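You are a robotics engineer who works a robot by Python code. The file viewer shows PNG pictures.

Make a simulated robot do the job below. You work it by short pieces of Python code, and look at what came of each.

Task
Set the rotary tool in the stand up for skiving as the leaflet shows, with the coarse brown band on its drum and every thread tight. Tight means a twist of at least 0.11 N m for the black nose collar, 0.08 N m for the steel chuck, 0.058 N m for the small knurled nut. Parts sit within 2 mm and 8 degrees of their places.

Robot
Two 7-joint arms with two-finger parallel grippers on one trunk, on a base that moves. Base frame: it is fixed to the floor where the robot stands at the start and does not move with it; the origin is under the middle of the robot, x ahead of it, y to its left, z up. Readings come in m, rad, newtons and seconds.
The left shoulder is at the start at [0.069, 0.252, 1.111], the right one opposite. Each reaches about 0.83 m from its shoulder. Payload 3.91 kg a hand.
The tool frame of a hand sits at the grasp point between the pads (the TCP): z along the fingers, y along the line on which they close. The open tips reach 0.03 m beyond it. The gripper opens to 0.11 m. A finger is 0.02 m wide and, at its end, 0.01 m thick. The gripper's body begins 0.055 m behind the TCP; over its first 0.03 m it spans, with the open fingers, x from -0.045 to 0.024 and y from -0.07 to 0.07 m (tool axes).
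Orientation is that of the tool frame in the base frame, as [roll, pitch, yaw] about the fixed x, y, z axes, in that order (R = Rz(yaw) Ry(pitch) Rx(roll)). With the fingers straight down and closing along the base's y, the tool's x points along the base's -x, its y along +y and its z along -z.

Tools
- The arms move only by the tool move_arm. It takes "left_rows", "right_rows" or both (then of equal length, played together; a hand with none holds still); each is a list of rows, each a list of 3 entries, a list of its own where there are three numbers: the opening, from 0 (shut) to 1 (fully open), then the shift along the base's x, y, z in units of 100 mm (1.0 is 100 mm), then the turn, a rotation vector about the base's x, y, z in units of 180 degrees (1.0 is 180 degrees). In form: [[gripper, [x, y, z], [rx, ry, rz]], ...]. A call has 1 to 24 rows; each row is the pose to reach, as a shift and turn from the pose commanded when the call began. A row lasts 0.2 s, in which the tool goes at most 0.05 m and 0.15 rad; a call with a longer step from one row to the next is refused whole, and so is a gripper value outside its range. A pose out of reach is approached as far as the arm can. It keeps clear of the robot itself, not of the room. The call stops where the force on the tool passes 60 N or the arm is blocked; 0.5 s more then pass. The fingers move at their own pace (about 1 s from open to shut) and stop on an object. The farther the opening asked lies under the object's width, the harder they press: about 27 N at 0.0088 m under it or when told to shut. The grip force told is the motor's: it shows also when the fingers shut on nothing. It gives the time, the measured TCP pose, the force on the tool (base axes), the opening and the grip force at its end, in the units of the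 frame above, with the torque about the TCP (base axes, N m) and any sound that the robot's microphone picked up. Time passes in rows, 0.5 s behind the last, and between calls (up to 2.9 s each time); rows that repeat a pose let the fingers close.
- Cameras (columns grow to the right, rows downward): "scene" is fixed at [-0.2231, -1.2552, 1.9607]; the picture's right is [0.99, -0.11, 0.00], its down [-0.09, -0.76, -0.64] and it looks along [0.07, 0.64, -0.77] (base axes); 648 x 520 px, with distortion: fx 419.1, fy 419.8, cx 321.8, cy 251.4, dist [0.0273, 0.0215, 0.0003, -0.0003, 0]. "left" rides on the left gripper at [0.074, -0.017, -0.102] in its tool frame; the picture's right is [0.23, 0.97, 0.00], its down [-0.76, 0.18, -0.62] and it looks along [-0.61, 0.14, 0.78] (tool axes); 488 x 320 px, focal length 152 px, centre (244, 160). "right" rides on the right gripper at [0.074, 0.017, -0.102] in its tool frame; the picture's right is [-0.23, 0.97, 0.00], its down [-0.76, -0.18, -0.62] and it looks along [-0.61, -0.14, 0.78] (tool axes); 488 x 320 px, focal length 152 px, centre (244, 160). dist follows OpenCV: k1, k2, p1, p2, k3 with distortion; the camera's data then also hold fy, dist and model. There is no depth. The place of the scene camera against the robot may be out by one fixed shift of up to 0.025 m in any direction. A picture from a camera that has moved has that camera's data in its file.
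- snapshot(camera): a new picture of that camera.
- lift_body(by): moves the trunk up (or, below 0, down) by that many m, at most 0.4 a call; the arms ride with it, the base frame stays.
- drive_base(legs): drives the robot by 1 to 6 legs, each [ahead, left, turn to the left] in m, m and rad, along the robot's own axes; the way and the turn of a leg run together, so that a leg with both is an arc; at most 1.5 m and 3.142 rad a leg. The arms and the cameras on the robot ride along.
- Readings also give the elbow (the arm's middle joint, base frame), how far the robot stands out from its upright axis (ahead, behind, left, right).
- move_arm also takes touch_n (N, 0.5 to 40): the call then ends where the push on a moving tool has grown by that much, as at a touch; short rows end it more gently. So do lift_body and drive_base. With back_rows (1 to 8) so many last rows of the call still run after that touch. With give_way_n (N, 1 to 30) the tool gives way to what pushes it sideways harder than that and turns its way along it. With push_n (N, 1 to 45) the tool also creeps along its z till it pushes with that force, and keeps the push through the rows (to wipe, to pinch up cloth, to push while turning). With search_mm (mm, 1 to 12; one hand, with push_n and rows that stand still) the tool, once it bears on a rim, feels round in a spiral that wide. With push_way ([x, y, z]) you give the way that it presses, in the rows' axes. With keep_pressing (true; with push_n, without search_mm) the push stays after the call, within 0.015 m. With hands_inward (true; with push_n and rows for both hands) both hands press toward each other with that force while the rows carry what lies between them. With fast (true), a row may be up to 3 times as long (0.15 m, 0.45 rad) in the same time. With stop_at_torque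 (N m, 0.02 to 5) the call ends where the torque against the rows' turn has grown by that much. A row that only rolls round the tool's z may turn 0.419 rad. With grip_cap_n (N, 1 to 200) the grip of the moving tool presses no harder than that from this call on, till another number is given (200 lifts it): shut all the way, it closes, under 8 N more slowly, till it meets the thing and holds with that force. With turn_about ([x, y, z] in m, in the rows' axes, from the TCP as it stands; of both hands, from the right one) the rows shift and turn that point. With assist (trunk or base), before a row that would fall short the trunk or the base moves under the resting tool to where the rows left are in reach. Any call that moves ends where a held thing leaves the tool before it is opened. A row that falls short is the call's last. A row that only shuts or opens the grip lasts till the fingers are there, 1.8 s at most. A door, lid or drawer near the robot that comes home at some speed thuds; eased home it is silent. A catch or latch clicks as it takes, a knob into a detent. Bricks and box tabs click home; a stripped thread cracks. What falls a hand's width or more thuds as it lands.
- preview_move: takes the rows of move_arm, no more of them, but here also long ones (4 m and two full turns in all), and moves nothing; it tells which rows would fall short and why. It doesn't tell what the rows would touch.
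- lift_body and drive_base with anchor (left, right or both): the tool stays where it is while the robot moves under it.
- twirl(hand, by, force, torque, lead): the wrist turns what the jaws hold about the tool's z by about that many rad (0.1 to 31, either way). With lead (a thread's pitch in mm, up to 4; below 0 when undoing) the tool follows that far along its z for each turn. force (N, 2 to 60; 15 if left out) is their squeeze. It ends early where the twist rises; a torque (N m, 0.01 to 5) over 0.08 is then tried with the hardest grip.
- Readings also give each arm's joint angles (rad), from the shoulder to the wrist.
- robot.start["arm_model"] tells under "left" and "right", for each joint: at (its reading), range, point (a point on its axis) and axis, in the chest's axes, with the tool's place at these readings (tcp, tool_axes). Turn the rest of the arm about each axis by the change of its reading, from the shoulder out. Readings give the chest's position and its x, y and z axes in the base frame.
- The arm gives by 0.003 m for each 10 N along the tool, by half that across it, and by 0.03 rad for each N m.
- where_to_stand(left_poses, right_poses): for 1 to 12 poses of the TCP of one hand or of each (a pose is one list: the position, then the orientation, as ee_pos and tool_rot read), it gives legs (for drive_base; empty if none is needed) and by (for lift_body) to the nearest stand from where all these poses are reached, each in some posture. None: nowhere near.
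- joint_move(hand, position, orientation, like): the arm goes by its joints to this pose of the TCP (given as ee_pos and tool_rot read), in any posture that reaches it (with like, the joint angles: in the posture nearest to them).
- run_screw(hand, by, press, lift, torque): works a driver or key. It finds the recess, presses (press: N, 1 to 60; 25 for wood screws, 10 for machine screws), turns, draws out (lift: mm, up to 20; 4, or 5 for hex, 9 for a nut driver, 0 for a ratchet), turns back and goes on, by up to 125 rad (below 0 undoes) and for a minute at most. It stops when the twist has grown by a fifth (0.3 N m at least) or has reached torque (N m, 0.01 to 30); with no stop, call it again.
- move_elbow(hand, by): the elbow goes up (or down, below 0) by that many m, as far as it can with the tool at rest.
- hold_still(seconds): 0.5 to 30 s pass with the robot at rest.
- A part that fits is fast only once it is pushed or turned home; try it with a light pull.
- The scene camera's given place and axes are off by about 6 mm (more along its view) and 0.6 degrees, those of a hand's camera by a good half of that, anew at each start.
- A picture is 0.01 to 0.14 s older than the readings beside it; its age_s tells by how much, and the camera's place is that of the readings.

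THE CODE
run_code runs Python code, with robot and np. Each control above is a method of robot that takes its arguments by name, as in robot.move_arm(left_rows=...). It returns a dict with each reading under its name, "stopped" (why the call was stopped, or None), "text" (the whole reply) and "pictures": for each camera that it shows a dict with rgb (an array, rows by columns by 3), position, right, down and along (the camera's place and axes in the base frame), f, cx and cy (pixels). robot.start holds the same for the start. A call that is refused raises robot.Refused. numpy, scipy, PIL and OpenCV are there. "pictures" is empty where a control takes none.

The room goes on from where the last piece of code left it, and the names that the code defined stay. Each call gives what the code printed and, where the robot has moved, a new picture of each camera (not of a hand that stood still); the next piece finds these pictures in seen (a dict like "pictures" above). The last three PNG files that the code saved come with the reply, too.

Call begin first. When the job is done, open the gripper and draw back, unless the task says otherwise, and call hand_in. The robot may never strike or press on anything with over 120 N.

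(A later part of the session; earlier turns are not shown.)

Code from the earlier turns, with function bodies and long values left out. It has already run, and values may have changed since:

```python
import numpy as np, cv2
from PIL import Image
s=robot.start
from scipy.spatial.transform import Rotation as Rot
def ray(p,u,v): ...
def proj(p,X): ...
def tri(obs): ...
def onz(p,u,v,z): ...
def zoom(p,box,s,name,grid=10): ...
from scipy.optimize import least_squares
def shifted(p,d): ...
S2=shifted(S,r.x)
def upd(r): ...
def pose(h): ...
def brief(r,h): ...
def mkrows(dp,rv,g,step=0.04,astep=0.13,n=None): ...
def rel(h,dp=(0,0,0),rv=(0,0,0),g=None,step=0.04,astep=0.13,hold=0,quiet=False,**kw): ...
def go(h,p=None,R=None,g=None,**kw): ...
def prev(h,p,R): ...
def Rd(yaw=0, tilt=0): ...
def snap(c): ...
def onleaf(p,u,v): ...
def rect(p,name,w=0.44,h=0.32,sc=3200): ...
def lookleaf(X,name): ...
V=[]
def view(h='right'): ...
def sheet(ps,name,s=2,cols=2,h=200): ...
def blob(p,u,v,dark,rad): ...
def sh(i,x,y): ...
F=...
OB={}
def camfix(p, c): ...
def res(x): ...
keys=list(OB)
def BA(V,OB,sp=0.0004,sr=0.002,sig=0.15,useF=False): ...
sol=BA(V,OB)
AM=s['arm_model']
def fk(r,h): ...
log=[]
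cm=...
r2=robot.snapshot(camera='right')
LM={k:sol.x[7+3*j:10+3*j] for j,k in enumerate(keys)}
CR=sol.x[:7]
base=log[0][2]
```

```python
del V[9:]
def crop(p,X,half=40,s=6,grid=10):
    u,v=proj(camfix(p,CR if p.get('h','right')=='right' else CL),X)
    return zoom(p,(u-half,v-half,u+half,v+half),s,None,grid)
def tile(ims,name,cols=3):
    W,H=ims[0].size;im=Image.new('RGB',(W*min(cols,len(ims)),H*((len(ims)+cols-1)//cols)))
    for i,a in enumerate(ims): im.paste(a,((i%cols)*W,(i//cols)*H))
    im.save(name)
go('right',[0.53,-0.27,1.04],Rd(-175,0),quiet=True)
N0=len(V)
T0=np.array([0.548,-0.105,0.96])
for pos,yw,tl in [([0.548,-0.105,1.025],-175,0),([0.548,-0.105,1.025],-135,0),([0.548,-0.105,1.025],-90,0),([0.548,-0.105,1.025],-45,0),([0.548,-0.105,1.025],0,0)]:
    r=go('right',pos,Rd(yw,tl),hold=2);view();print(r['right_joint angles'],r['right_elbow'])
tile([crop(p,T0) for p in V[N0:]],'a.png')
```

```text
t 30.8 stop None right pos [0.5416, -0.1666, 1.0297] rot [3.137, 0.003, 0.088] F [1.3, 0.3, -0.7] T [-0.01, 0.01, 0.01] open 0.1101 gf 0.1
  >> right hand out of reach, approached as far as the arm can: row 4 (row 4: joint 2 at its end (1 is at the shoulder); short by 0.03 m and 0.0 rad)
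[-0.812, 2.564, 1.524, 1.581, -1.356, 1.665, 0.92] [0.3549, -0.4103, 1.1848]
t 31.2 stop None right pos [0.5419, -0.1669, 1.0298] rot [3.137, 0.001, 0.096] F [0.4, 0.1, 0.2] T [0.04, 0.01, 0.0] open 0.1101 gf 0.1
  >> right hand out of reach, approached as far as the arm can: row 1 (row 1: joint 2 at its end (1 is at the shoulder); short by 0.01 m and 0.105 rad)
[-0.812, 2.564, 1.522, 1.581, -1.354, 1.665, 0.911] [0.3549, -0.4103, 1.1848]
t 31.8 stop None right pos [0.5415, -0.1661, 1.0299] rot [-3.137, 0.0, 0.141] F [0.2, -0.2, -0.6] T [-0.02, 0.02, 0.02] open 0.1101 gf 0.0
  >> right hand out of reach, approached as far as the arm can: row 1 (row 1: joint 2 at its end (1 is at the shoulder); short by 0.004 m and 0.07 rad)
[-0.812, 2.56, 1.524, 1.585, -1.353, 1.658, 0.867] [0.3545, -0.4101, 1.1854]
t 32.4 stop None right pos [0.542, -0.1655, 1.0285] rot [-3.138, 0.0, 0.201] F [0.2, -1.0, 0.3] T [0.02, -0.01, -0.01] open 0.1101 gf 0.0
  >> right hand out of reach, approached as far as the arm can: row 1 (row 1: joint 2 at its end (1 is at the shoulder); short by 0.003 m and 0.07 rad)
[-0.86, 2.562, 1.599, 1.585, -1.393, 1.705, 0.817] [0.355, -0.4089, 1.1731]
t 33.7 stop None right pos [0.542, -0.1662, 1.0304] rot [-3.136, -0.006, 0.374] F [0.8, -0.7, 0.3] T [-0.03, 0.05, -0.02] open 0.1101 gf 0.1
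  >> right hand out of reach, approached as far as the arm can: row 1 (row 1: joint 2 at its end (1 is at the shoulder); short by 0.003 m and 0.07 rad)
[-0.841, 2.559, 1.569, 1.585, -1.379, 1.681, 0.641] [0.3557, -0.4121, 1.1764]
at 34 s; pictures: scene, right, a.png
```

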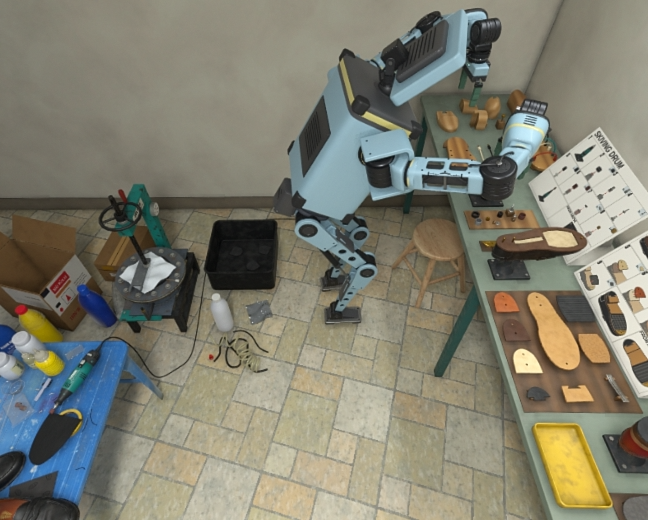

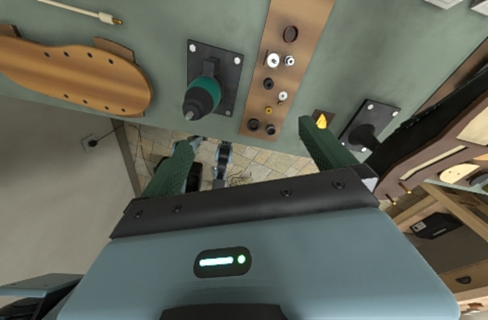

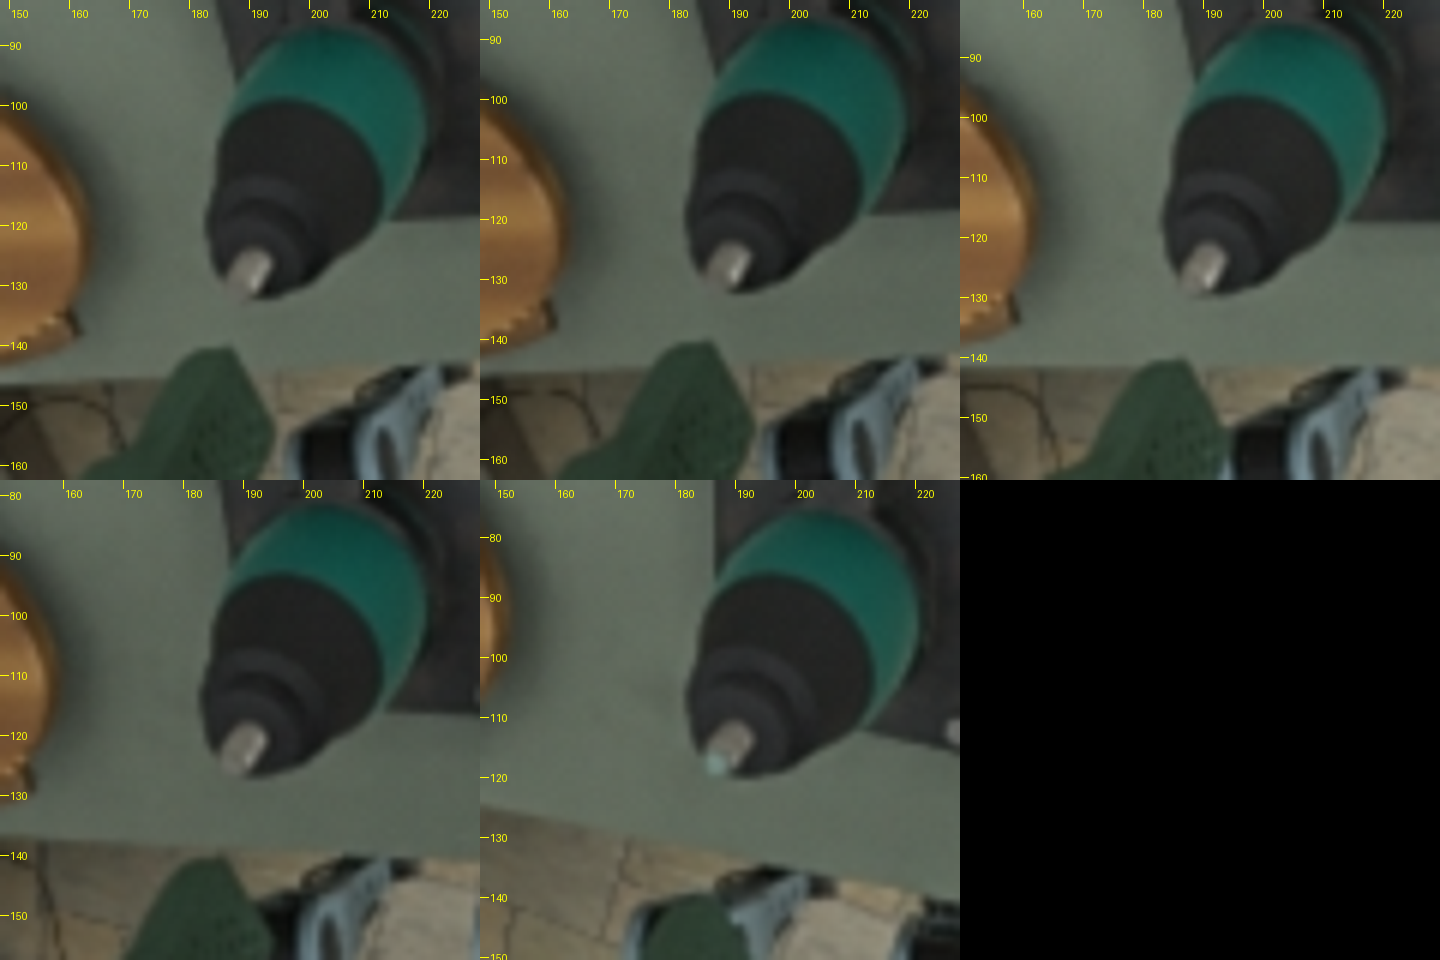

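```python
del V[9:]
go('right',[0.53,-0.26,1.09],Rd(-158,0))
go('right',[0.53,-0.26,1.09],Rd(0,0))
print(onz(S2,438,240,0.45))
r=upd(robot.drive_base(legs=[[0,0.13,0]]));print(r['text'])
prev('right',[0.548,-0.105,1.025],Rd(0,0))
prev('right',[0.548,-0.105,0.97],Rd(0,0))
prev('right',[0.63,-0.23,0.83],Rd(0,0))
```

```text
t 34.9 stop None right pos [0.5281, -0.2584, 1.0888] rot [-3.138, -0.002, 0.384] F [-0.7, 0.4, -0.7] T [0.0, 0.06, 0.01] open 0.1101 gf 0.0
t 39.7 stop None right pos [0.5325, -0.2614, 1.0903] rot [3.135, 0.002, -3.138] F [-0.2, 0.3, 0.0] T [0.0, 0.02, -0.01] open 0.1101 gf 0.0
[ 0.4641 -0.0239  0.45  ]
t: 41.9
left_ee_pos: [0.4271, 0.1891, 1.1787]
left_tool_rot: [-3.141, 0.002, 3.141]
left_wrist_force: [-0.9, 0.6, 0.1]
left_torque: [-0.01, -0.01, -0.03]
left_opening: 0.1101
left_gripper_force: 0.1
left_joint angles: [2.538, 0.354, -1.375, 1.639, 2.053, -1.873, 1.403]
left_elbow: [0.3528, 0.4697, 1.2632]
right_ee_pos: [0.532, -0.1333, 1.0903]
right_tool_rot: [3.137, 0.003, 3.142]
right_wrist_force: [-0.9, 0.3, 0.0]
right_torque: [-0.01, 0.0, -0.02]
right_opening: 0.1101
right_gripper_force: 0.0
right_joint angles: [-0.681, 2.365, 1.506, 1.583, -1.285, 1.77, -2.314]
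right_elbow: [0.3092, -0.3324, 1.2115]
trunk travel left (down, up): [-0.378, 0.136]
robot x, y, heading: [0.0032, 0.1294, -0.001]
stands out: [0.584, 0.299, 0.407, 0.533]
chest position: [0.0515, 0.1299, 1.1227]
chest axes: [[0.8768, -0.0001, -0.4808], [-0.0001, 1.0, -0.0003], [0.4808, 0.0003, 0.8768]]
every row is in reach
every row is in reach
every row is in reach
at 42 s; pictures: scene, right, left
```

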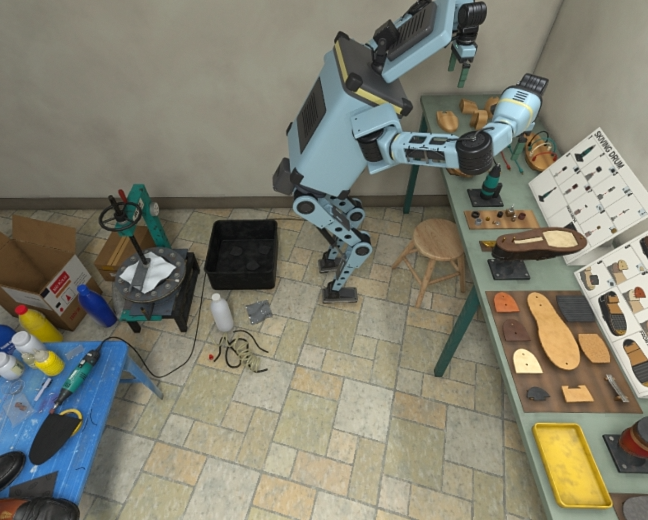

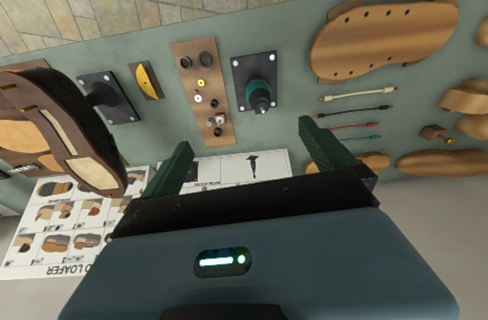

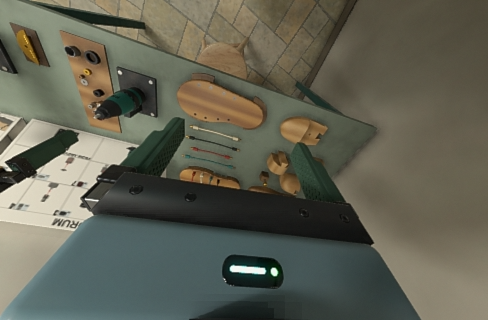

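```python
N0=len(V)
for pos,yw,tl in [([0.548,-0.105,1.0],25,0),([0.548,-0.105,1.0],-20,0),([0.548,-0.105,1.0],-65,0),([0.548,-0.105,1.0],-110,0),([0.548,-0.105,1.0],-155,0),([0.548,-0.105,1.0],-200,0)]:
    r=go('right',pos,Rd(yw,tl),hold=2);view();print(r['right_joint angles'],r['right_elbow'])
tile([crop(p,T0) for p in V[N0:]],'a.png')
```

```text
t 43.2 stop None right pos [0.548, -0.1039, 0.999] rot [3.142, 0.002, -2.705] F [0.5, -0.3, -0.5] T [-0.01, 0.02, 0.0] open 0.1101 gf 0.1
[-0.857, 2.41, 1.468, 1.62, -1.407, 1.604, -2.697] [0.3281, -0.3235, 1.1745]
t 45.0 stop None right pos [0.5477, -0.1055, 1.0016] rot [-3.141, -0.002, 2.79] F [-0.2, 0.1, -0.5] T [0.02, -0.02, 0.0] open 0.1101 gf 0.1
[-0.826, 2.414, 1.417, 1.614, -1.381, 1.58, -1.92] [0.3276, -0.3223, 1.1836]
t 46.9 stop None right pos [0.5478, -0.1039, 0.9996] rot [-3.139, 0.001, 2.009] F [-0.6, -0.2, 0.2] T [-0.02, -0.02, 0.0] open 0.1101 gf 0.0
[-0.768, 2.423, 1.353, 1.616, -1.344, 1.548, -1.14] [0.3269, -0.3212, 1.1916]
t 49.0 stop None right pos [0.5468, -0.1062, 0.9999] rot [3.138, 0.001, 1.225] F [-0.4, -0.1, -0.4] T [0.02, -0.02, -0.01] open 0.1101 gf 0.1
[-0.773, 2.419, 1.346, 1.618, -1.349, 1.538, -0.361] [0.3263, -0.3207, 1.1913]
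t 50.9 stop None right pos [0.5498, -0.1051, 1.0002] rot [3.139, -0.001, 0.429] F [-0.5, -0.4, -0.7] T [0.03, 0.0, 0.0] open 0.1101 gf 0.0
[-0.749, 2.435, 1.297, 1.604, -1.325, 1.511, 0.426] [0.3258, -0.3173, 1.2034]
t 52.7 stop None right pos [0.5476, -0.1046, 1.0002] rot [-3.141, -0.002, -0.345] F [-0.2, -0.9, -0.2] T [0.0, -0.01, -0.04] open 0.1101 gf 0.0
[-0.675, 2.44, 1.223, 1.62, -1.279, 1.475, 1.197] [0.3238, -0.3151, 1.2104]
at 53 s; pictures: scene, right, a.png
```

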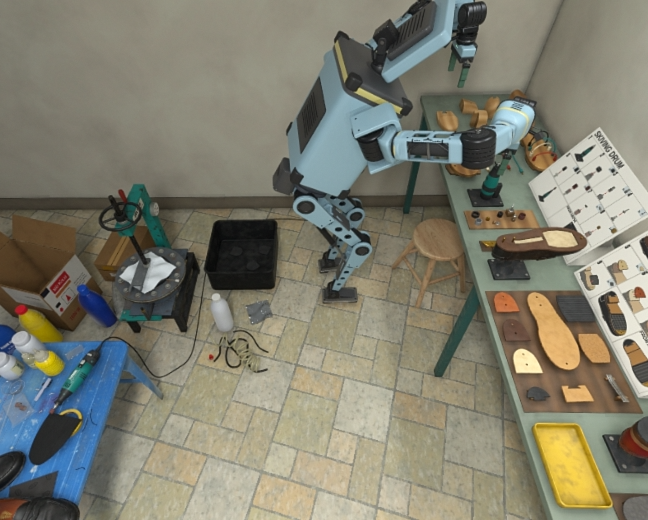

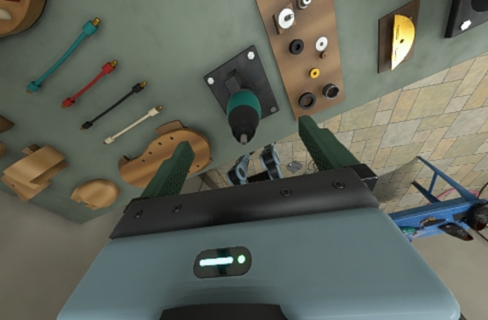

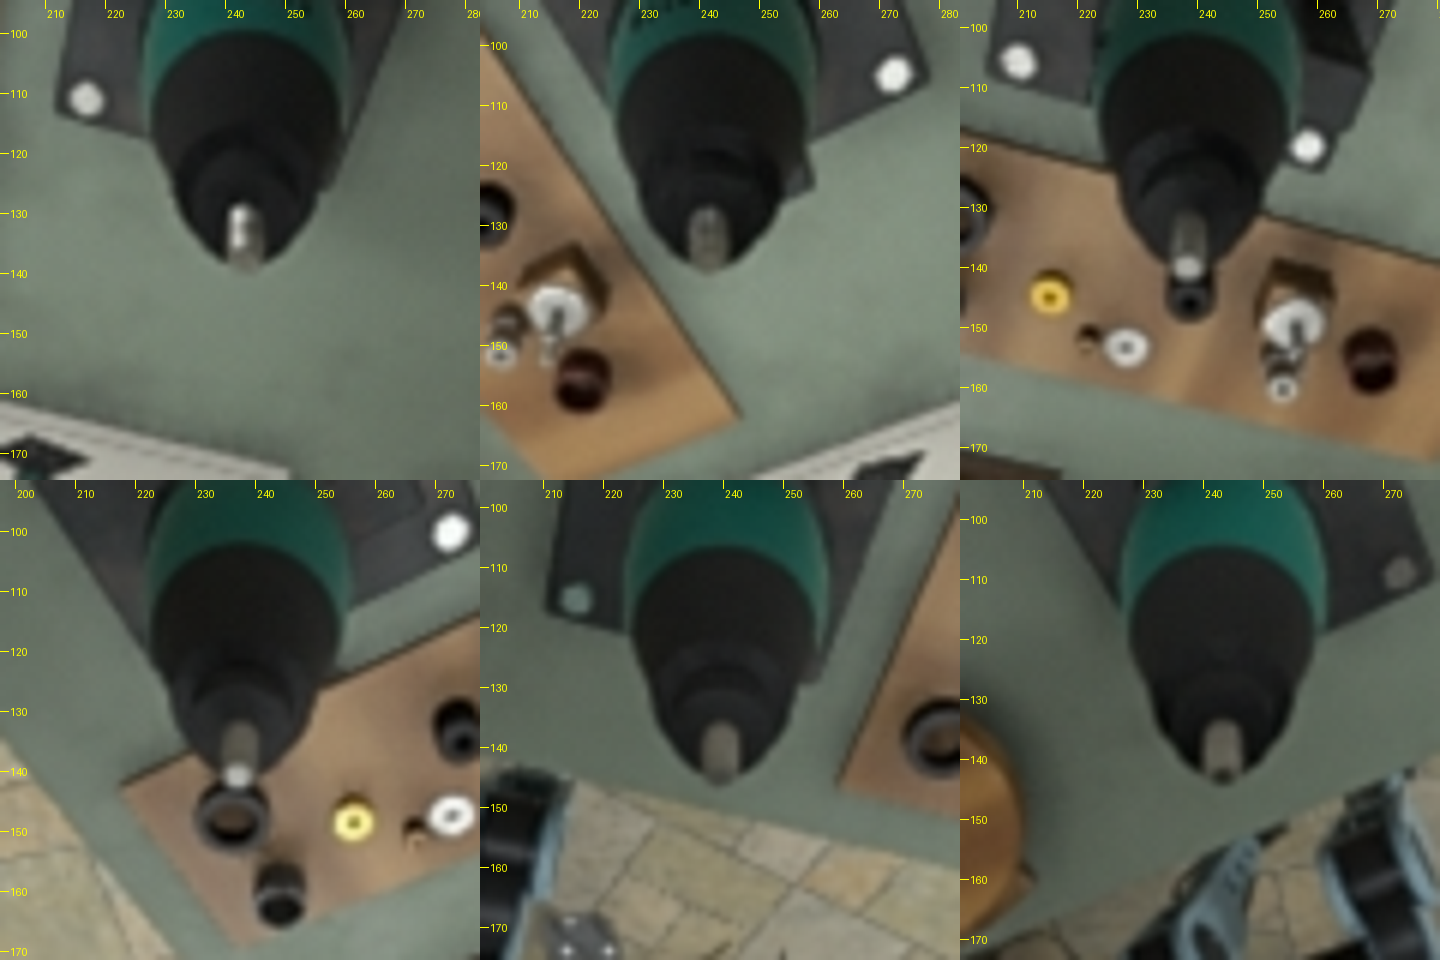

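```python
allv=V+[l[2] for l in log]
def Mof(p):
    M=np.stack([p['right'],p['down'],p['along']],1);U,_,Vt=np.linalg.svd(M);return Rot.from_matrix(U@Vt)
MT={'right':(np.array([0.0737,0.0170,-0.1017]),Rot.concatenate([p['R'].inv()*Mof(p) for p in allv]).mean())}
print(np.mean([p['R'].inv().apply(p['position']-p['tcp']) for p in allv],0),MT['right'][1].as_matrix())
def fuse(p):
    t,Rm=MT[p['h']];q=dict(p)
    Rt=Rot.concatenate([p['R'],Mof(p)*Rm.inv()]).mean()
    tcp=0.5*(p['tcp']+p['position']-Rt.apply(t))
    q['tcp'],q['R']=tcp,Rt;q['position']=tcp+Rt.apply(t);q['right'],q['down'],q['along']=(Rt*Rm).as_matrix().T
    return q
VF=[fuse(p) for p in V]
LM['s5']=np.array([0.5013,-0.0600,0.807]);LM['s6']=np.array([0.5993,-0.069,0.807]);F['s5']=F['s6']=(0,5)
ims=[]
from PIL import ImageDraw
OB2={k:list(v) for k,v in OB.items()};OB2['s5']=[];OB2['s6']=[]
for i in range(9,15):
    q=camfix(VF[i],CR);im=zoom(q,(130,0,370,180),3,None);d=ImageDraw.Draw(im)
    for k in LM:
        u,v=proj(q,LM[k]);d.ellipse([(u-130+.5)*3-4,(v+.5)*3-4,(u-130+.5)*3+4,(v+.5)*3+4],outline=(255,0,0));d.text(((u-130)*3+8,v*3),k,fill=(255,0,0))
    ims.append(im)
tile(ims,'a.png')
```

```text
[ 0.0736  0.0181 -0.1009] [[-0.2274 -0.7618 -0.6066]
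 [ 0.9738 -0.1775 -0.1421]
 [ 0.0006 -0.623   0.7822]]
at 53 s; pictures: none, as the robot has not moved
```

View /workdir/runs/start0/a.png

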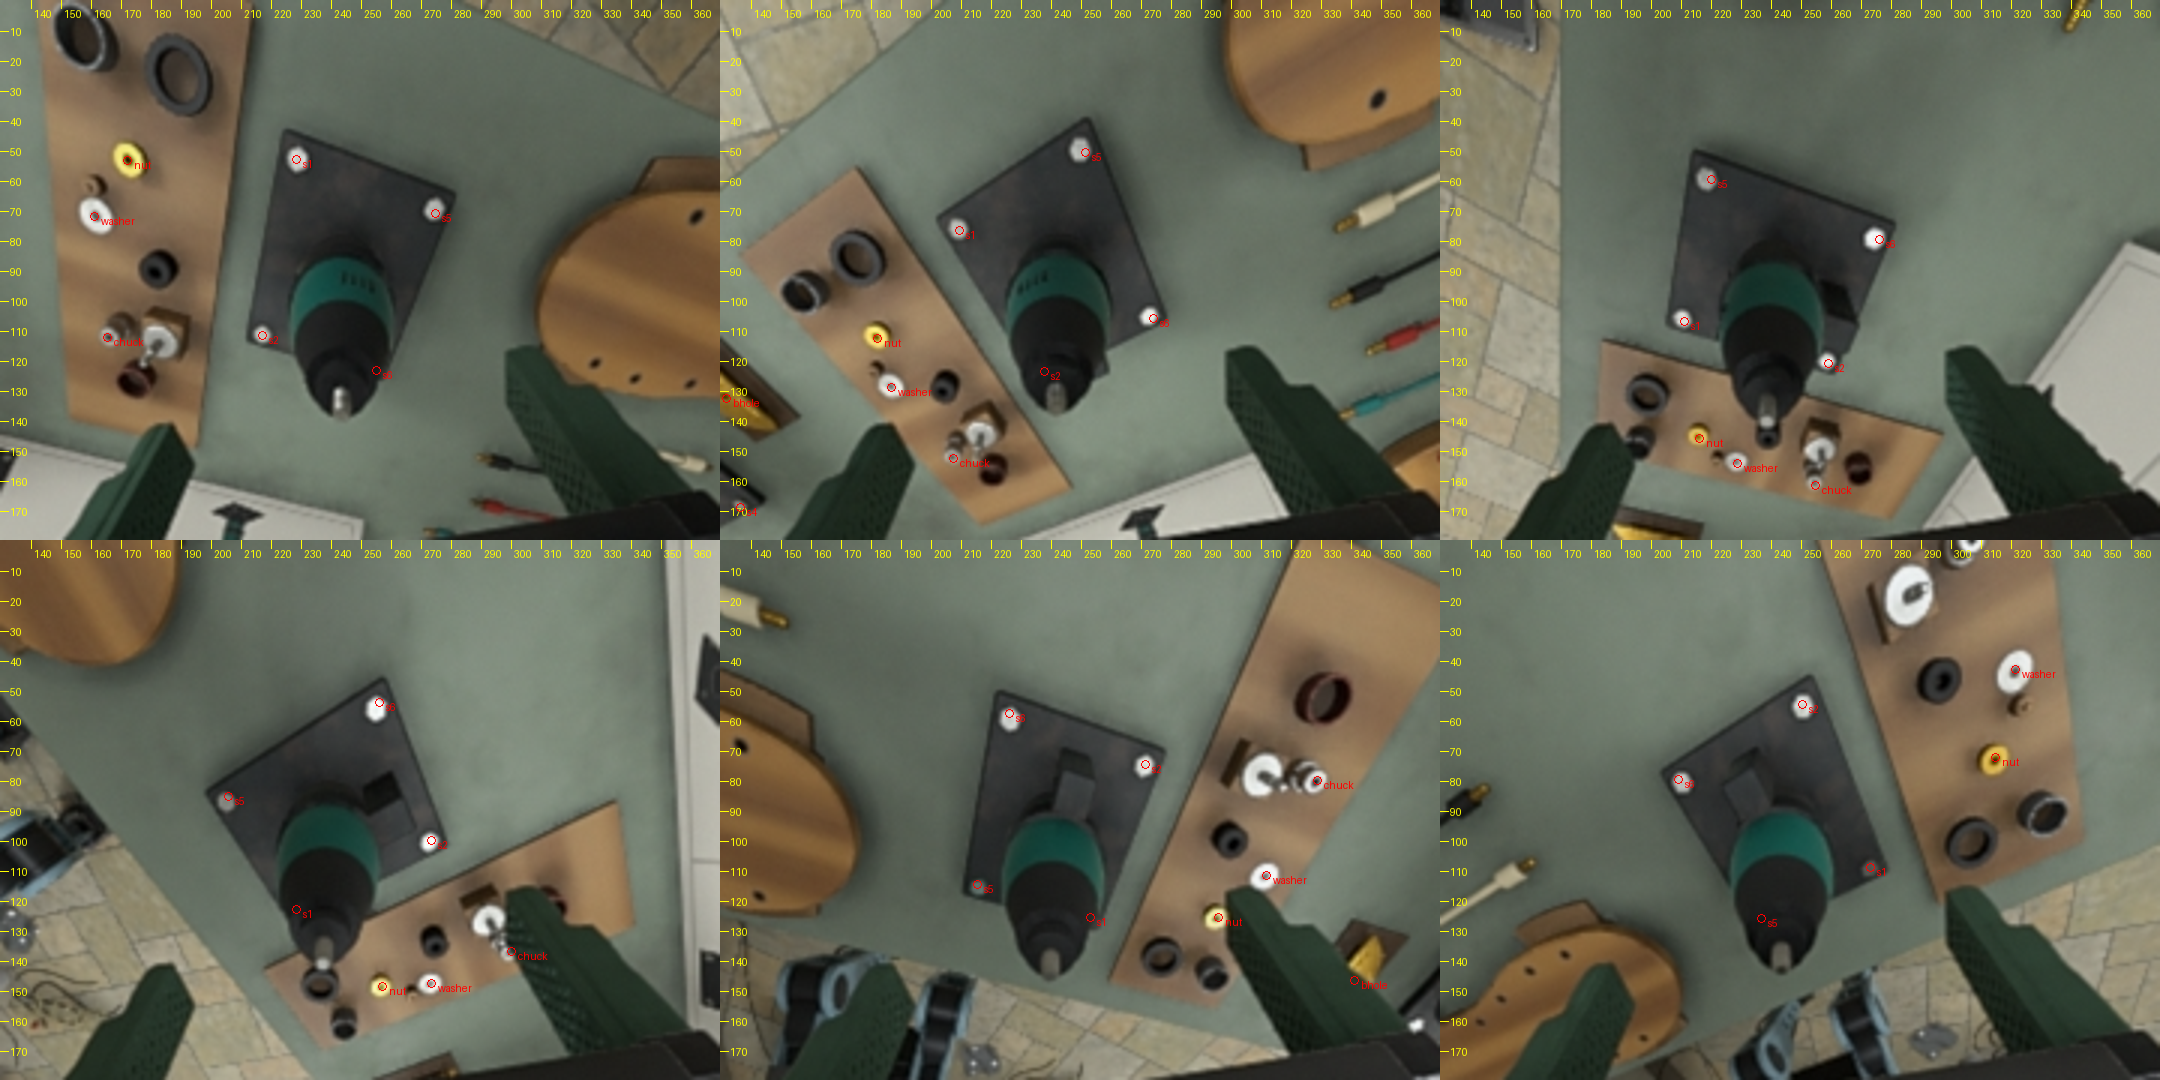

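```python
vis={9:['s1','s2','s5','nut','washer'],10:['s1','s5','s6','nut','washer'],11:['s1','s2','s5','s6','nut','washer'],12:['s2','s5','s6','nut','washer'],13:['s2','s6','s5','washer','chuck'],14:['s2','s6','nut','washer']}
for i,ks in vis.items():
    q=camfix(VF[i],CR)
    for k in ks:
        uv=proj(q,LM[k]);dk,rad=F[k][:2]
        rad=2 if dk else 6
        b=blob(q,*uv,dk,rad)
        if b and not dk: b=blob(q,*b,dk,rad)
        if b: OB2[k].append((i,*b)); print(i,k,np.round(b-uv,1),end='; ')
print()
OB2['tip']=[(9,243.3,138),(10,241.5,135.7),(11,238.4,140),(12,237,140.8),(13,239.4,143.9),(14,243.5,142.8)]
sol=BA(VF,OB2,sp=0.0004,sr=0.0015,sig=0.2)
sol2=BA(VF,OB2,sp=0.0004,sr=0.0015,sig=0.2,useF=True)
```

```text
9 s1 [ 0.3 -0.1]; 9 s2 [ 0.  -0.4]; 9 s5 [-0.4 -1.4]; 9 nut [ 0.3 -0.3]; 9 washer [0.4 0.1]; 10 s1 [-0.3 -0.6]; 10 s5 [-1.7 -0.9]; 10 s6 [-1.4 -0.8]; 10 nut [-0.5 -0.6]; 10 washer [-0.3 -0.5]; 11 s1 [-0.6 -0.7]; 11 s2 [-0.6 -0.6]; 11 s5 [-1.8  0.1]; 11 s6 [-1.8 -0.2]; 11 nut [-0.7 -0.6]; 11 washer [-0.6 -0.6]; 12 s2 [-0.6  0.6]; 12 s5 [-0.7  1.9]; 12 s6 [-1.1  2.3]; 12 nut [-0.6  0.3]; 12 washer [-0.5  0.3]; 13 s2 [-0.4  0.7]; 13 s6 [0.3 1.9]; 13 s5 [0.3 1.1]; 13 washer [-0.5  0.2]; 13 chuck [-0.6  0.5]; 14 s2 [0.1 0.8]; 14 s6 [1.3 1.1]; 14 nut [-0.2  0.9]; 14 washer [-0.3  0.9]; 
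cam [ 0.0017 -0.0021 -0.0016  0.0007  0.0042 -0.0004  0.    ] sd [0.0002 0.0019 0.0024 0.0018 0.0013 0.0015 0.    ] rms px 0.15000880073808828 cost 56.28291088996966
washer [ 0.5423 -0.2479  0.8024] [0.0002 0.0002 0.0031]
nut [ 0.5106 -0.225   0.8102] [0.0002 0.0002 0.003 ]
chuck [ 0.6032 -0.238   0.8263] [0.0002 0.0002 0.003 ]
bhole [ 0.4822 -0.3485  0.8095] [0.0004 0.0004 0.0031]
s1 [ 0.4921 -0.1391  0.8083] [0.0002 0.0003 0.003 ]
s2 [ 0.5897 -0.1476  0.8083] [0.0002 0.0002 0.003 ]
s4 [ 0.5496 -0.4331  0.8107] [0.0005 0.0008 0.0031]
s5 [ 0.499  -0.0616  0.8085] [0.0003 0.0003 0.0031]
s6 [ 0.5965 -0.07    0.8082] [0.0003 0.0003 0.0031]
tip [ 0.5443 -0.1047  0.9711] [0.0002 0.0002 0.003 ]
[[-0.     -0.0001  0.0004 -0.0001 -0.0001 -0.    ]
 [ 0.0001 -0.     -0.0002  0.0003  0.0005 -0.0001]
 [ 0.0001  0.     -0.0001 -0.0001  0.0003 -0.    ]
 [ 0.0003 -0.0001 -0.0001  0.0003  0.0009  0.0002]
 [-0.0002  0.0003 -0.0004 -0.0002 -0.0008 -0.0003]
 [ 0.0001  0.0001  0.0004 -0.0008  0.     -0.    ]
 [-0.0003 -0.     -0.     -0.0002 -0.0005 -0.0008]
 [ 0.0004  0.0002 -0.0003 -0.0001  0.0007  0.0003]
 [-0.     -0.0002  0.0005  0.0005 -0.001   0.0011]
 [ 0.     -0.0002 -0.0002  0.0006 -0.0005  0.0001]
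 [ 0.0001  0.0003 -0.0002  0.0005  0.0004  0.0001]
 [-0.0002  0.0003  0.0001 -0.0014  0.0008  0.0003]
 [ 0.     -0.0007  0.      0.0003 -0.0003 -0.0003]
 [ 0.0001  0.0005 -0.0001  0.0005 -0.0005 -0.0008]
 [-0.0003 -0.0002  0.0001 -0.      0.0001  0.0004]]
cam [ 0.0018 -0.0027 -0.0021  0.0007  0.0038 -0.0003  0.0066] sd [0.0002 0.0019 0.0024 0.0018 0.0013 0.0015 0.0027] rms px 0.14357354147083226 cost 53.19277815667138
washer [ 0.5423 -0.2478  0.8016] [0.0002 0.0002 0.0031]
nut [ 0.5106 -0.225   0.8093] [0.0002 0.0002 0.0031]
chuck [ 0.6032 -0.238   0.8253] [0.0002 0.0002 0.0031]
bhole [ 0.4822 -0.3484  0.8086] [0.0004 0.0004 0.0031]
s1 [ 0.492  -0.1392  0.8075] [0.0002 0.0003 0.0031]
s2 [ 0.5897 -0.1477  0.8075] [0.0002 0.0002 0.0031]
s4 [ 0.5495 -0.4329  0.8099] [0.0005 0.0008 0.0032]
s5 [ 0.499  -0.0617  0.8075] [0.0003 0.0003 0.0032]
s6 [ 0.5964 -0.0702  0.8073] [0.0003 0.0003 0.0032]
tip [ 0.5443 -0.1048  0.9699] [0.0002 0.0002 0.0031]
[[ 0.     -0.0002  0.0003  0.0001 -0.0001  0.0001]
 [ 0.0001 -0.     -0.0001  0.      0.0007 -0.0002]
 [ 0.0001  0.0001 -0.0001 -0.0002  0.0003 -0.    ]
 [ 0.0003 -0.     -0.0001  0.0002  0.0009  0.0002]
 [-0.0001  0.0003 -0.0003 -0.0004 -0.0003 -0.0005]
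 [ 0.0001  0.      0.0005 -0.0009 -0.0003  0.0003]
 [-0.0003 -0.     -0.0001 -0.0001 -0.0007 -0.0007]
 [ 0.0003  0.0002 -0.0003 -0.0002  0.0006  0.0001]
 [-0.     -0.0002  0.0006  0.0002 -0.0011  0.001 ]
 [-0.0001 -0.0003 -0.0003  0.0009 -0.0007 -0.    ]
 [ 0.      0.0003 -0.0002  0.0007  0.      0.0001]
 [-0.0003  0.0003  0.0001 -0.0014  0.0007  0.0003]
 [ 0.     -0.0007 -0.      0.0003 -0.     -0.0003]
 [ 0.0001  0.0005 -0.0001  0.0007 -0.     -0.0008]
 [-0.0003 -0.0003  0.      0.0002  0.0003  0.0006]]
at 53 s; pictures: none, as the robot has not moved
```

```python
def adopt(sol,VF,OB):
    keys=list(OB);m=len(keys)
    LMn={k:sol.x[7+3*j:10+3*j].copy() for j,k in enumerate(keys)};D=sol.x[7+3*m:].reshape(-1,6)
    return sol.x[:7].copy(),LMn,[camfix(p,sol.x[:7]+np.r_[D[i],0]) for i,p in enumerate(VF)]
CR,LM,Q=adopt(sol,VF,OB2)
def ortho(q,z,x0,x1,y0,y1,sc=5000,grid=0.01):
    # picture: up = +x, left = +y
    xs=x1-np.arange(int((x1-x0)*sc))/sc;ys=y1-np.arange(int((y1-y0)*sc))/sc
    X=np.stack(np.broadcast_arrays(xs[:,None],ys[None,:],z),-1)
    uv=proj(q,X).astype(np.float32)
    im=Image.fromarray(cv2.remap(q['rgb'],uv[...,0],uv[...,1],cv2.INTER_CUBIC));d=ImageDraw.Draw(im)
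    for x in np.arange(np.ceil(x0/grid)*grid,x1,grid): d.line([(0,(x1-x)*sc),(8,(x1-x)*sc)],fill=(255,255,0));d.text((10,(x1-x)*sc-5),'%.3f'%x,fill=(255,255,0))
    for y in np.arange(np.ceil(y0/grid)*grid,y1,grid): d.line([((y1-y)*sc,0),((y1-y)*sc,8)],fill=(255,255,0));d.text(((y1-y)*sc-10,10),'%d'%round(y*1000),fill=(255,255,0))
    return im
tile([ortho(Q[i],0.80,0.42,0.71,-0.30,-0.16,4000) for i in (1,2,6)],'map.png')
go('right',[0.548,-0.105,1.04],Rd(-200,0),quiet=True)
go('right',[0.56,-0.25,1.04],Rd(-100,0),quiet=True)
go('right',[0.62,-0.25,0.98],Rd(0,0))
```

```text
t 59.8 stop None right pos [0.6199, -0.2482, 0.9798] rot [3.135, -0.001, 3.141] F [1.2, -0.2, -0.1] T [0.03, -0.01, 0.01] open 0.1101 gf 0.0
at 60 s; pictures: scene, right, map.png
```

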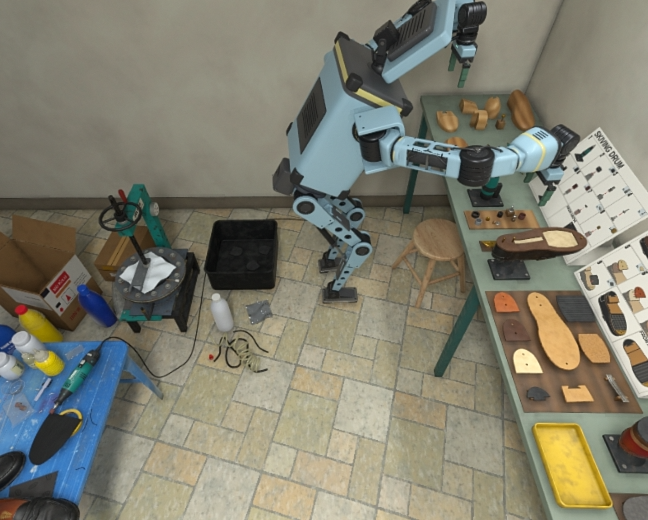

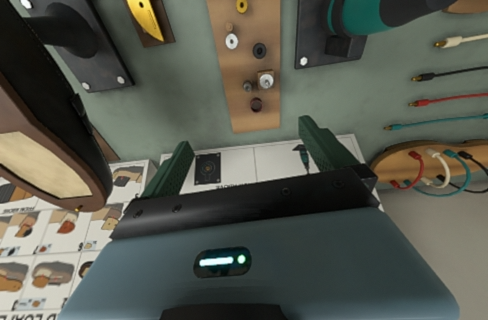

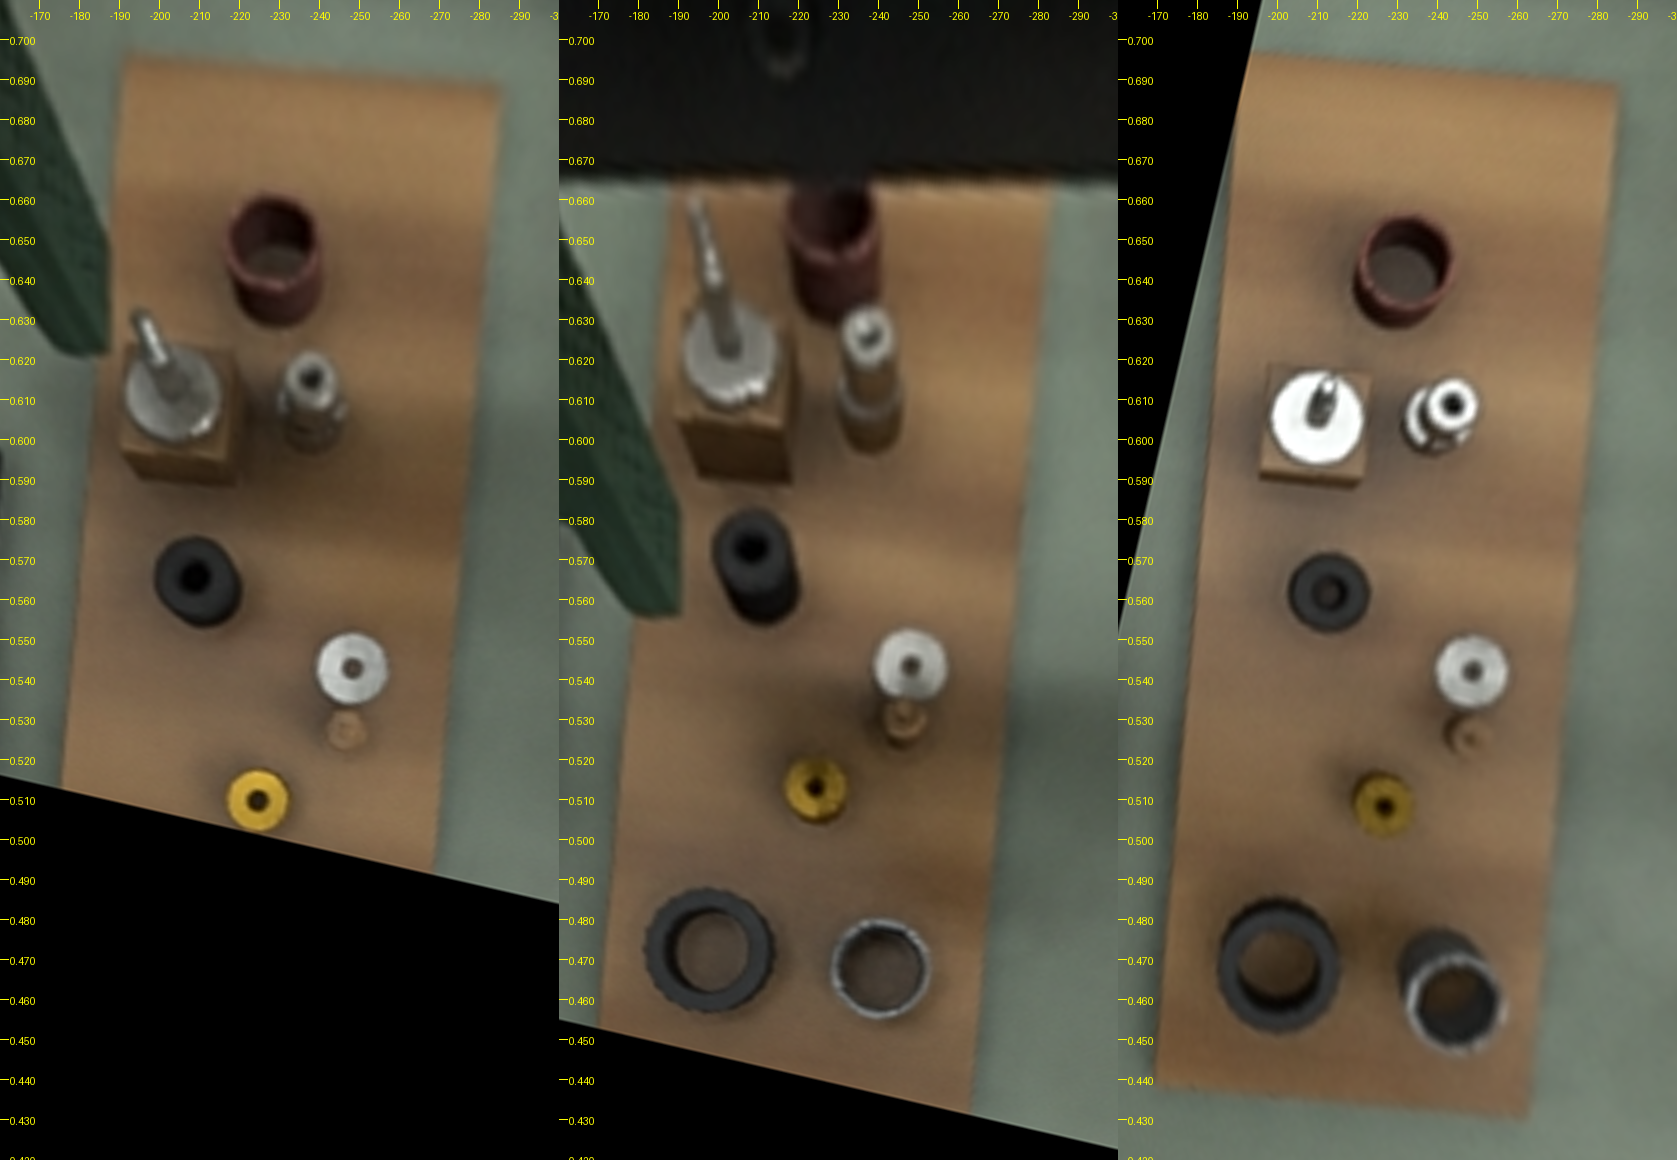

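```python
go('right',[0.672,-0.262,0.87],Rd(0,0),g=0.0,hold=2)
go('right',[0.672,-0.262,0.845],Rd(0,0),hold=2)
pc=view();V.pop()
r=rel('right',(0,0,-0.024),step=0.001,touch_n=2.0)
print(r['text'])
r=upd(robot.hold_still(seconds=1));brief(r,'right')
pt=view();V.pop();print(fuse(pt)['tcp'])
zoom(pc,(190,90,300,200),8,'a.png')
```

```text
t 62.0 stop None right pos [0.6703, -0.2644, 0.8698] rot [3.141, 0.001, 3.14] F [-0.7, -0.8, -0.3] T [0.01, -0.02, -0.01] open 0.0 gf 19.9
t 62.2 stop None right pos [0.6702, -0.2644, 0.8699] rot [3.141, 0.001, 3.14] F [0.7, 0.6, 0.4] T [-0.03, 0.01, 0.01] open 0.0 gf 19.5
  >> right hand out of reach, approached as far as the arm can: row 1 (row 1: joint 1, 2, 7 at its end (1 is at the shoulder); short by 0.026 m and 0.0 rad)
t 66.9 stop None right pos [0.6679, -0.2642, 0.8504] rot [3.141, 0.001, 3.14] F [0.4, -0.3, 0.1] T [-0.01, -0.02, -0.01] open 0.0 gf 19.9
  >> right hand out of reach, approached as far as the arm can: row 22 (row 22: joint 1, 2, 7 at its end (1 is at the shoulder); short by 0.003 m and 0.0 rad)
t: 66.9
left_ee_pos: [0.4271, 0.1889, 1.1787]
left_tool_rot: [-3.141, 0.002, 3.141]
left_wrist_force: [-0.7, 0.7, 0.2]
left_torque: [0.0, -0.02, -0.02]
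left_opening: 0.1101
left_gripper_force: 0.1
left_joint angles: [2.541, 0.353, -1.374, 1.637, 2.054, -1.874, 1.403]
left_elbow: [0.3548, 0.4692, 1.2659]
right_ee_pos: [0.6679, -0.2642, 0.8504]
right_tool_rot: [3.141, 0.001, 3.14]
right_wrist_force: [0.4, -0.3, 0.1]
right_torque: [-0.01, -0.02, -0.01]
right_opening: 0.0
right_gripper_force: 19.9
right_joint angles: [-1.178, 2.564, 1.545, 0.726, -1.569, 1.442, -2.99]
right_elbow: [0.3651, -0.28, 1.0777]
right hand out of reach, approached as far as the arm can: row 22 (row 22: joint 1, 2, 7 at its end (1 is at the shoulder); short by 0.003 m and 0.0 rad)
right joints allow a turn about the tool's z of: [5.934, 0.0]
trunk travel left (down, up): [-0.377, 0.138]
robot x, y, heading: [0.0032, 0.1296, -0.001]
stands out: [0.713, 0.299, 0.407, 0.47]
chest position: [0.0513, 0.1286, 1.1214]
chest axes: [[0.8759, 0.0, -0.4824], [0.0, 1.0, 0.0], [0.4824, 0.0, 0.8759]]
t 67.9 stop None right pos [0.6679, -0.2642, 0.8505] rot [3.141, 0.001, 3.14] F [0.1, 0.8, 0.1] T [0.01, 0.04, 0.0] open 0.0 gf 19.9
[ 0.6683 -0.2647  0.8506]
at 68 s; pictures: scene, right, a.png
```

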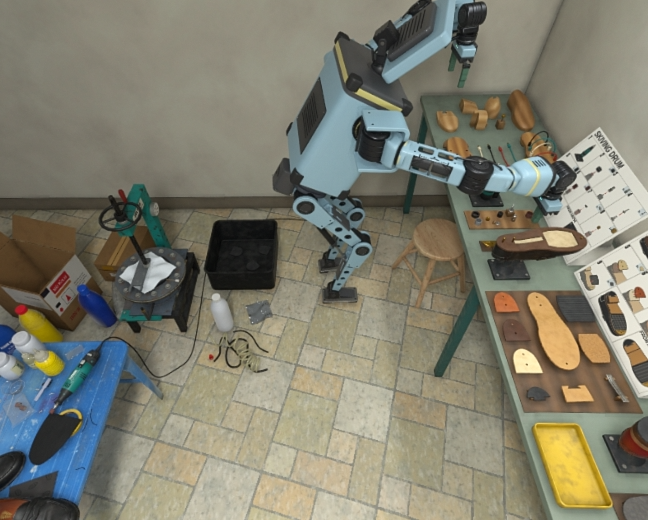

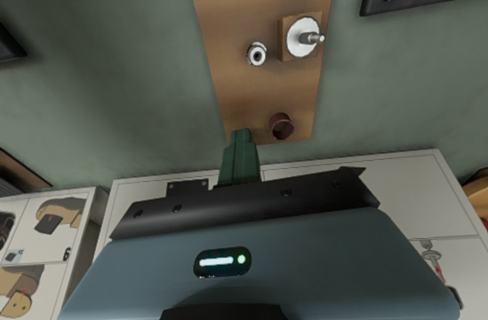

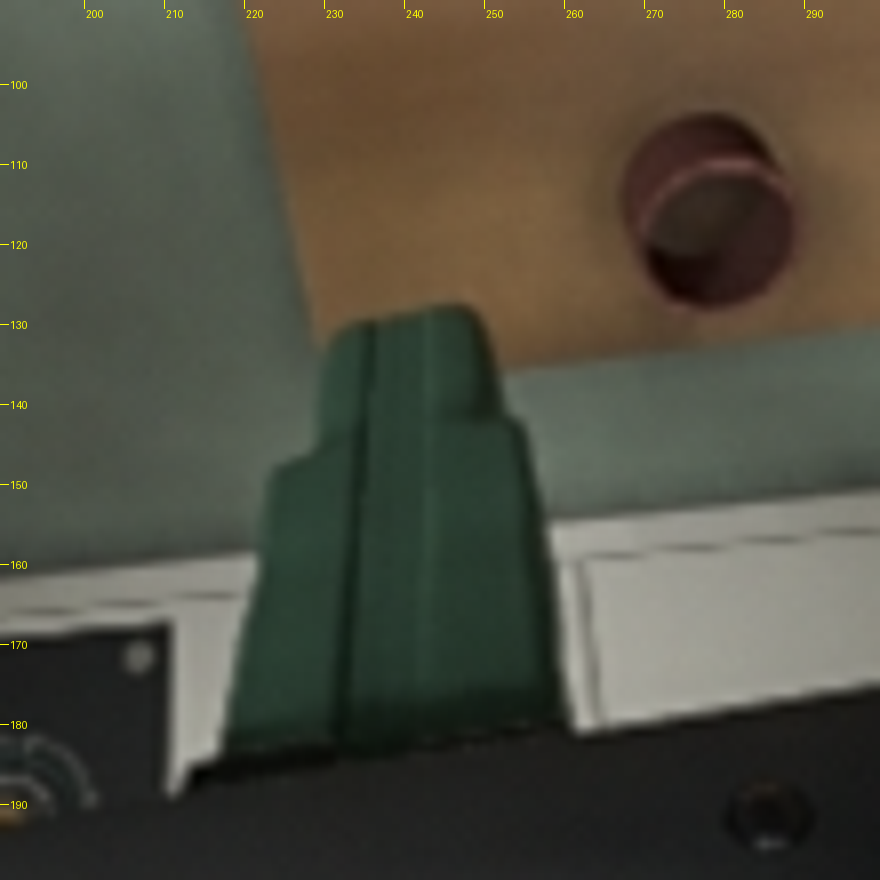

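```python
go('right',[0.60,-0.26,0.95],Rd(-30,0))
go('right',[0.52,-0.26,1.05],Rd(-60,0))
ps=snap('scene');zoom(ps,(280,170,480,330),6,'a.png')
print('toe',onz(S2,358,293,0.03),onz(S2,343,260,0.03))
for uv in [(372,245),(364,210)]:
    o,d=ray(S2,*uv);print([o+d*(y-o[1])/d[1] for y in (0.0,0.25)])
print('stool',onz(S2,413,236,0.45),onz(S2,395,266,0.0),onz(S2,417,305,0.0))
```

```text
t 69.3 stop None right pos [0.6001, -0.2578, 0.9502] rot [-3.14, 0.012, 2.616] F [0.4, 0.3, 0.2] T [0.0, -0.01, 0.0] open 0.0 gf 19.3
t 70.8 stop None right pos [0.519, -0.2623, 1.0484] rot [3.141, 0.002, 2.098] F [-0.2, -0.3, -0.2] T [-0.01, -0.01, -0.02] open 0.0 gf 19.7
toe [ 0.1116 -0.0007  0.03  ] [0.0632 0.2387 0.03  ]
[array([0.153 , 0.    , 0.4266]), array([0.2284, 0.25  , 0.1297])]
[array([0.0955, 0.    , 0.6656]), array([0.1597, 0.25  , 0.4155])]
stool [0.3529 0.0144 0.45  ] [0.3649 0.1836 0.    ] [ 0.4237 -0.0942 -0.    ]
at 71 s; pictures: scene, right, a.png
```

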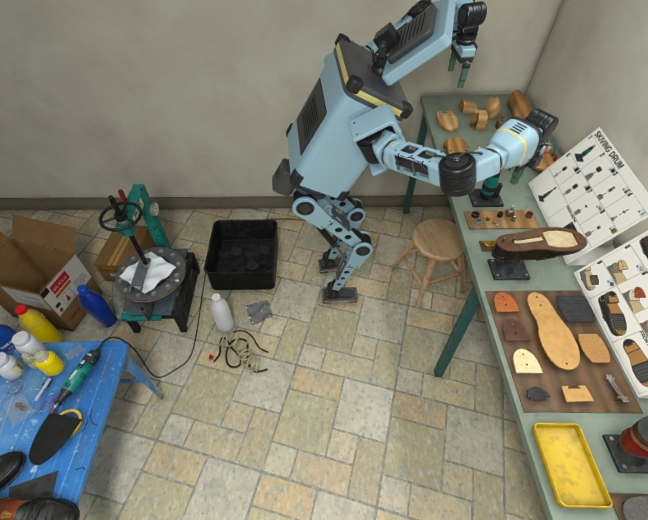

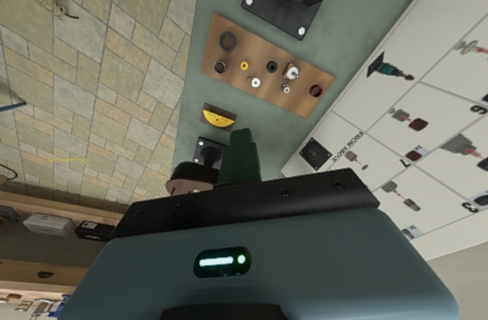

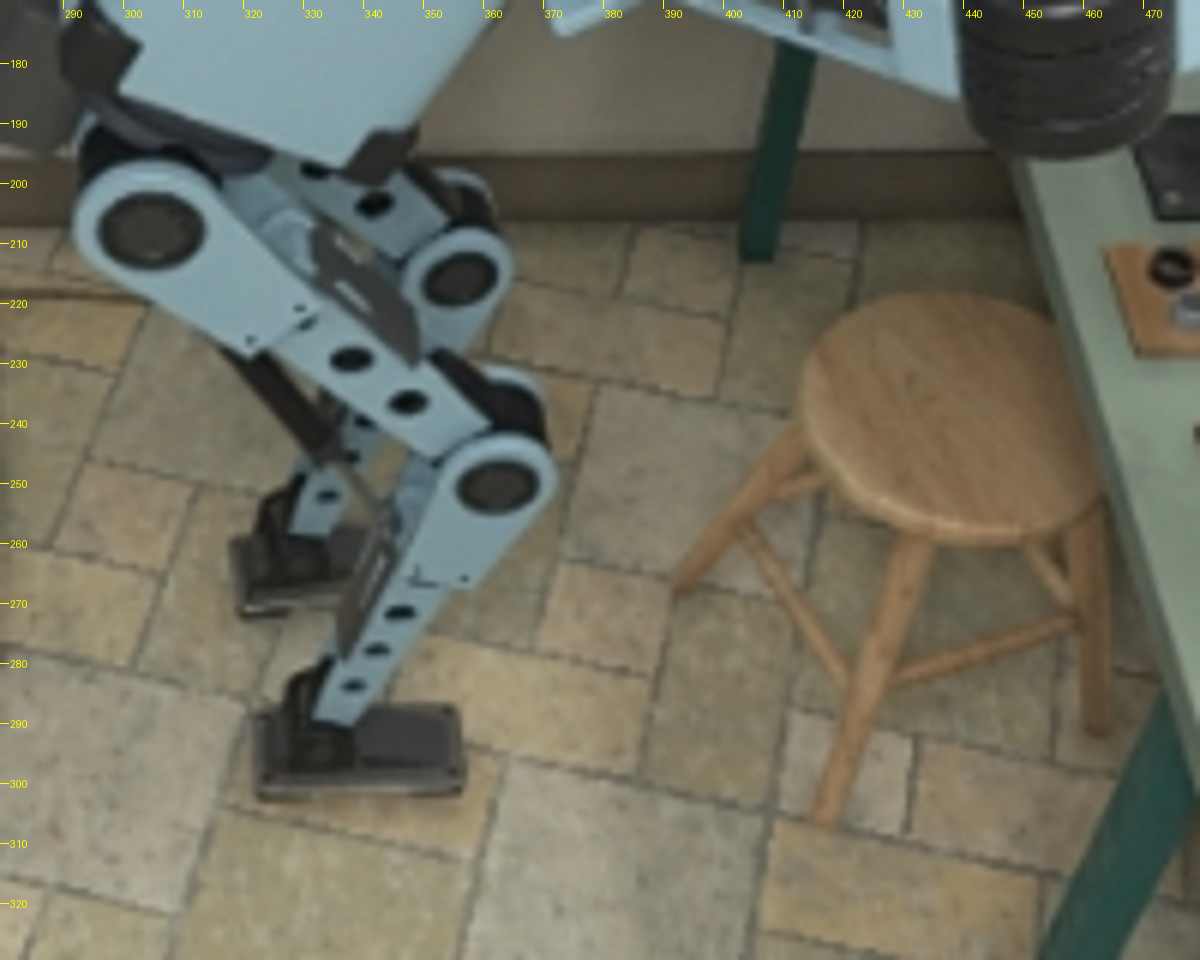

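```python
r=upd(robot.drive_base(legs=[[0.07,0,0]]));brief(r,'right');print(r['robot x, y, heading'],r['right_joint angles'])
prev('right',[0.672,-0.262,0.825],Rd(-30,0))
prev('right',[0.544,-0.105,1.05],Rd(-30,0))
go('right',[0.672,-0.262,0.90],Rd(-30,0),hold=1)
r=go('right',[0.672,-0.262,0.842],Rd(-30,0),hold=2,step=0.02);print(r['right_joint angles'])
```

```text
t 74.5 stop stopped in leg 1: the robot was blocked (the scanner: something stands in the base's way); the commanded pose is now the measured one right pos [0.5759, -0.2606, 1.0491] rot [-3.141, 0.0, 2.1] F [0.6, -0.5, 0.7] T [-0.02, -0.01, 0.03] open 0.0 gf 19.8
[0.0561, 0.1273, -0.001] [-0.581, 2.105, 1.307, 1.6, -1.328, 1.716, -1.55]
every row is in reach
every row is in reach
t 76.0 stop None right pos [0.672, -0.262, 0.9023] rot [-3.141, 0.002, 2.619] F [-0.6, 0.3, -0.4] T [-0.02, -0.02, 0.0] open 0.0 gf 19.9
t 77.2 stop None right pos [0.6708, -0.2623, 0.8399] rot [-3.141, 0.002, 2.619] F [0.2, 0.6, -0.2] T [0.02, 0.0, 0.01] open 0.0 gf 19.8
[-0.972, 2.358, 1.183, 1.18, -1.389, 1.29, -2.26]
at 77 s; pictures: scene, right, left
```

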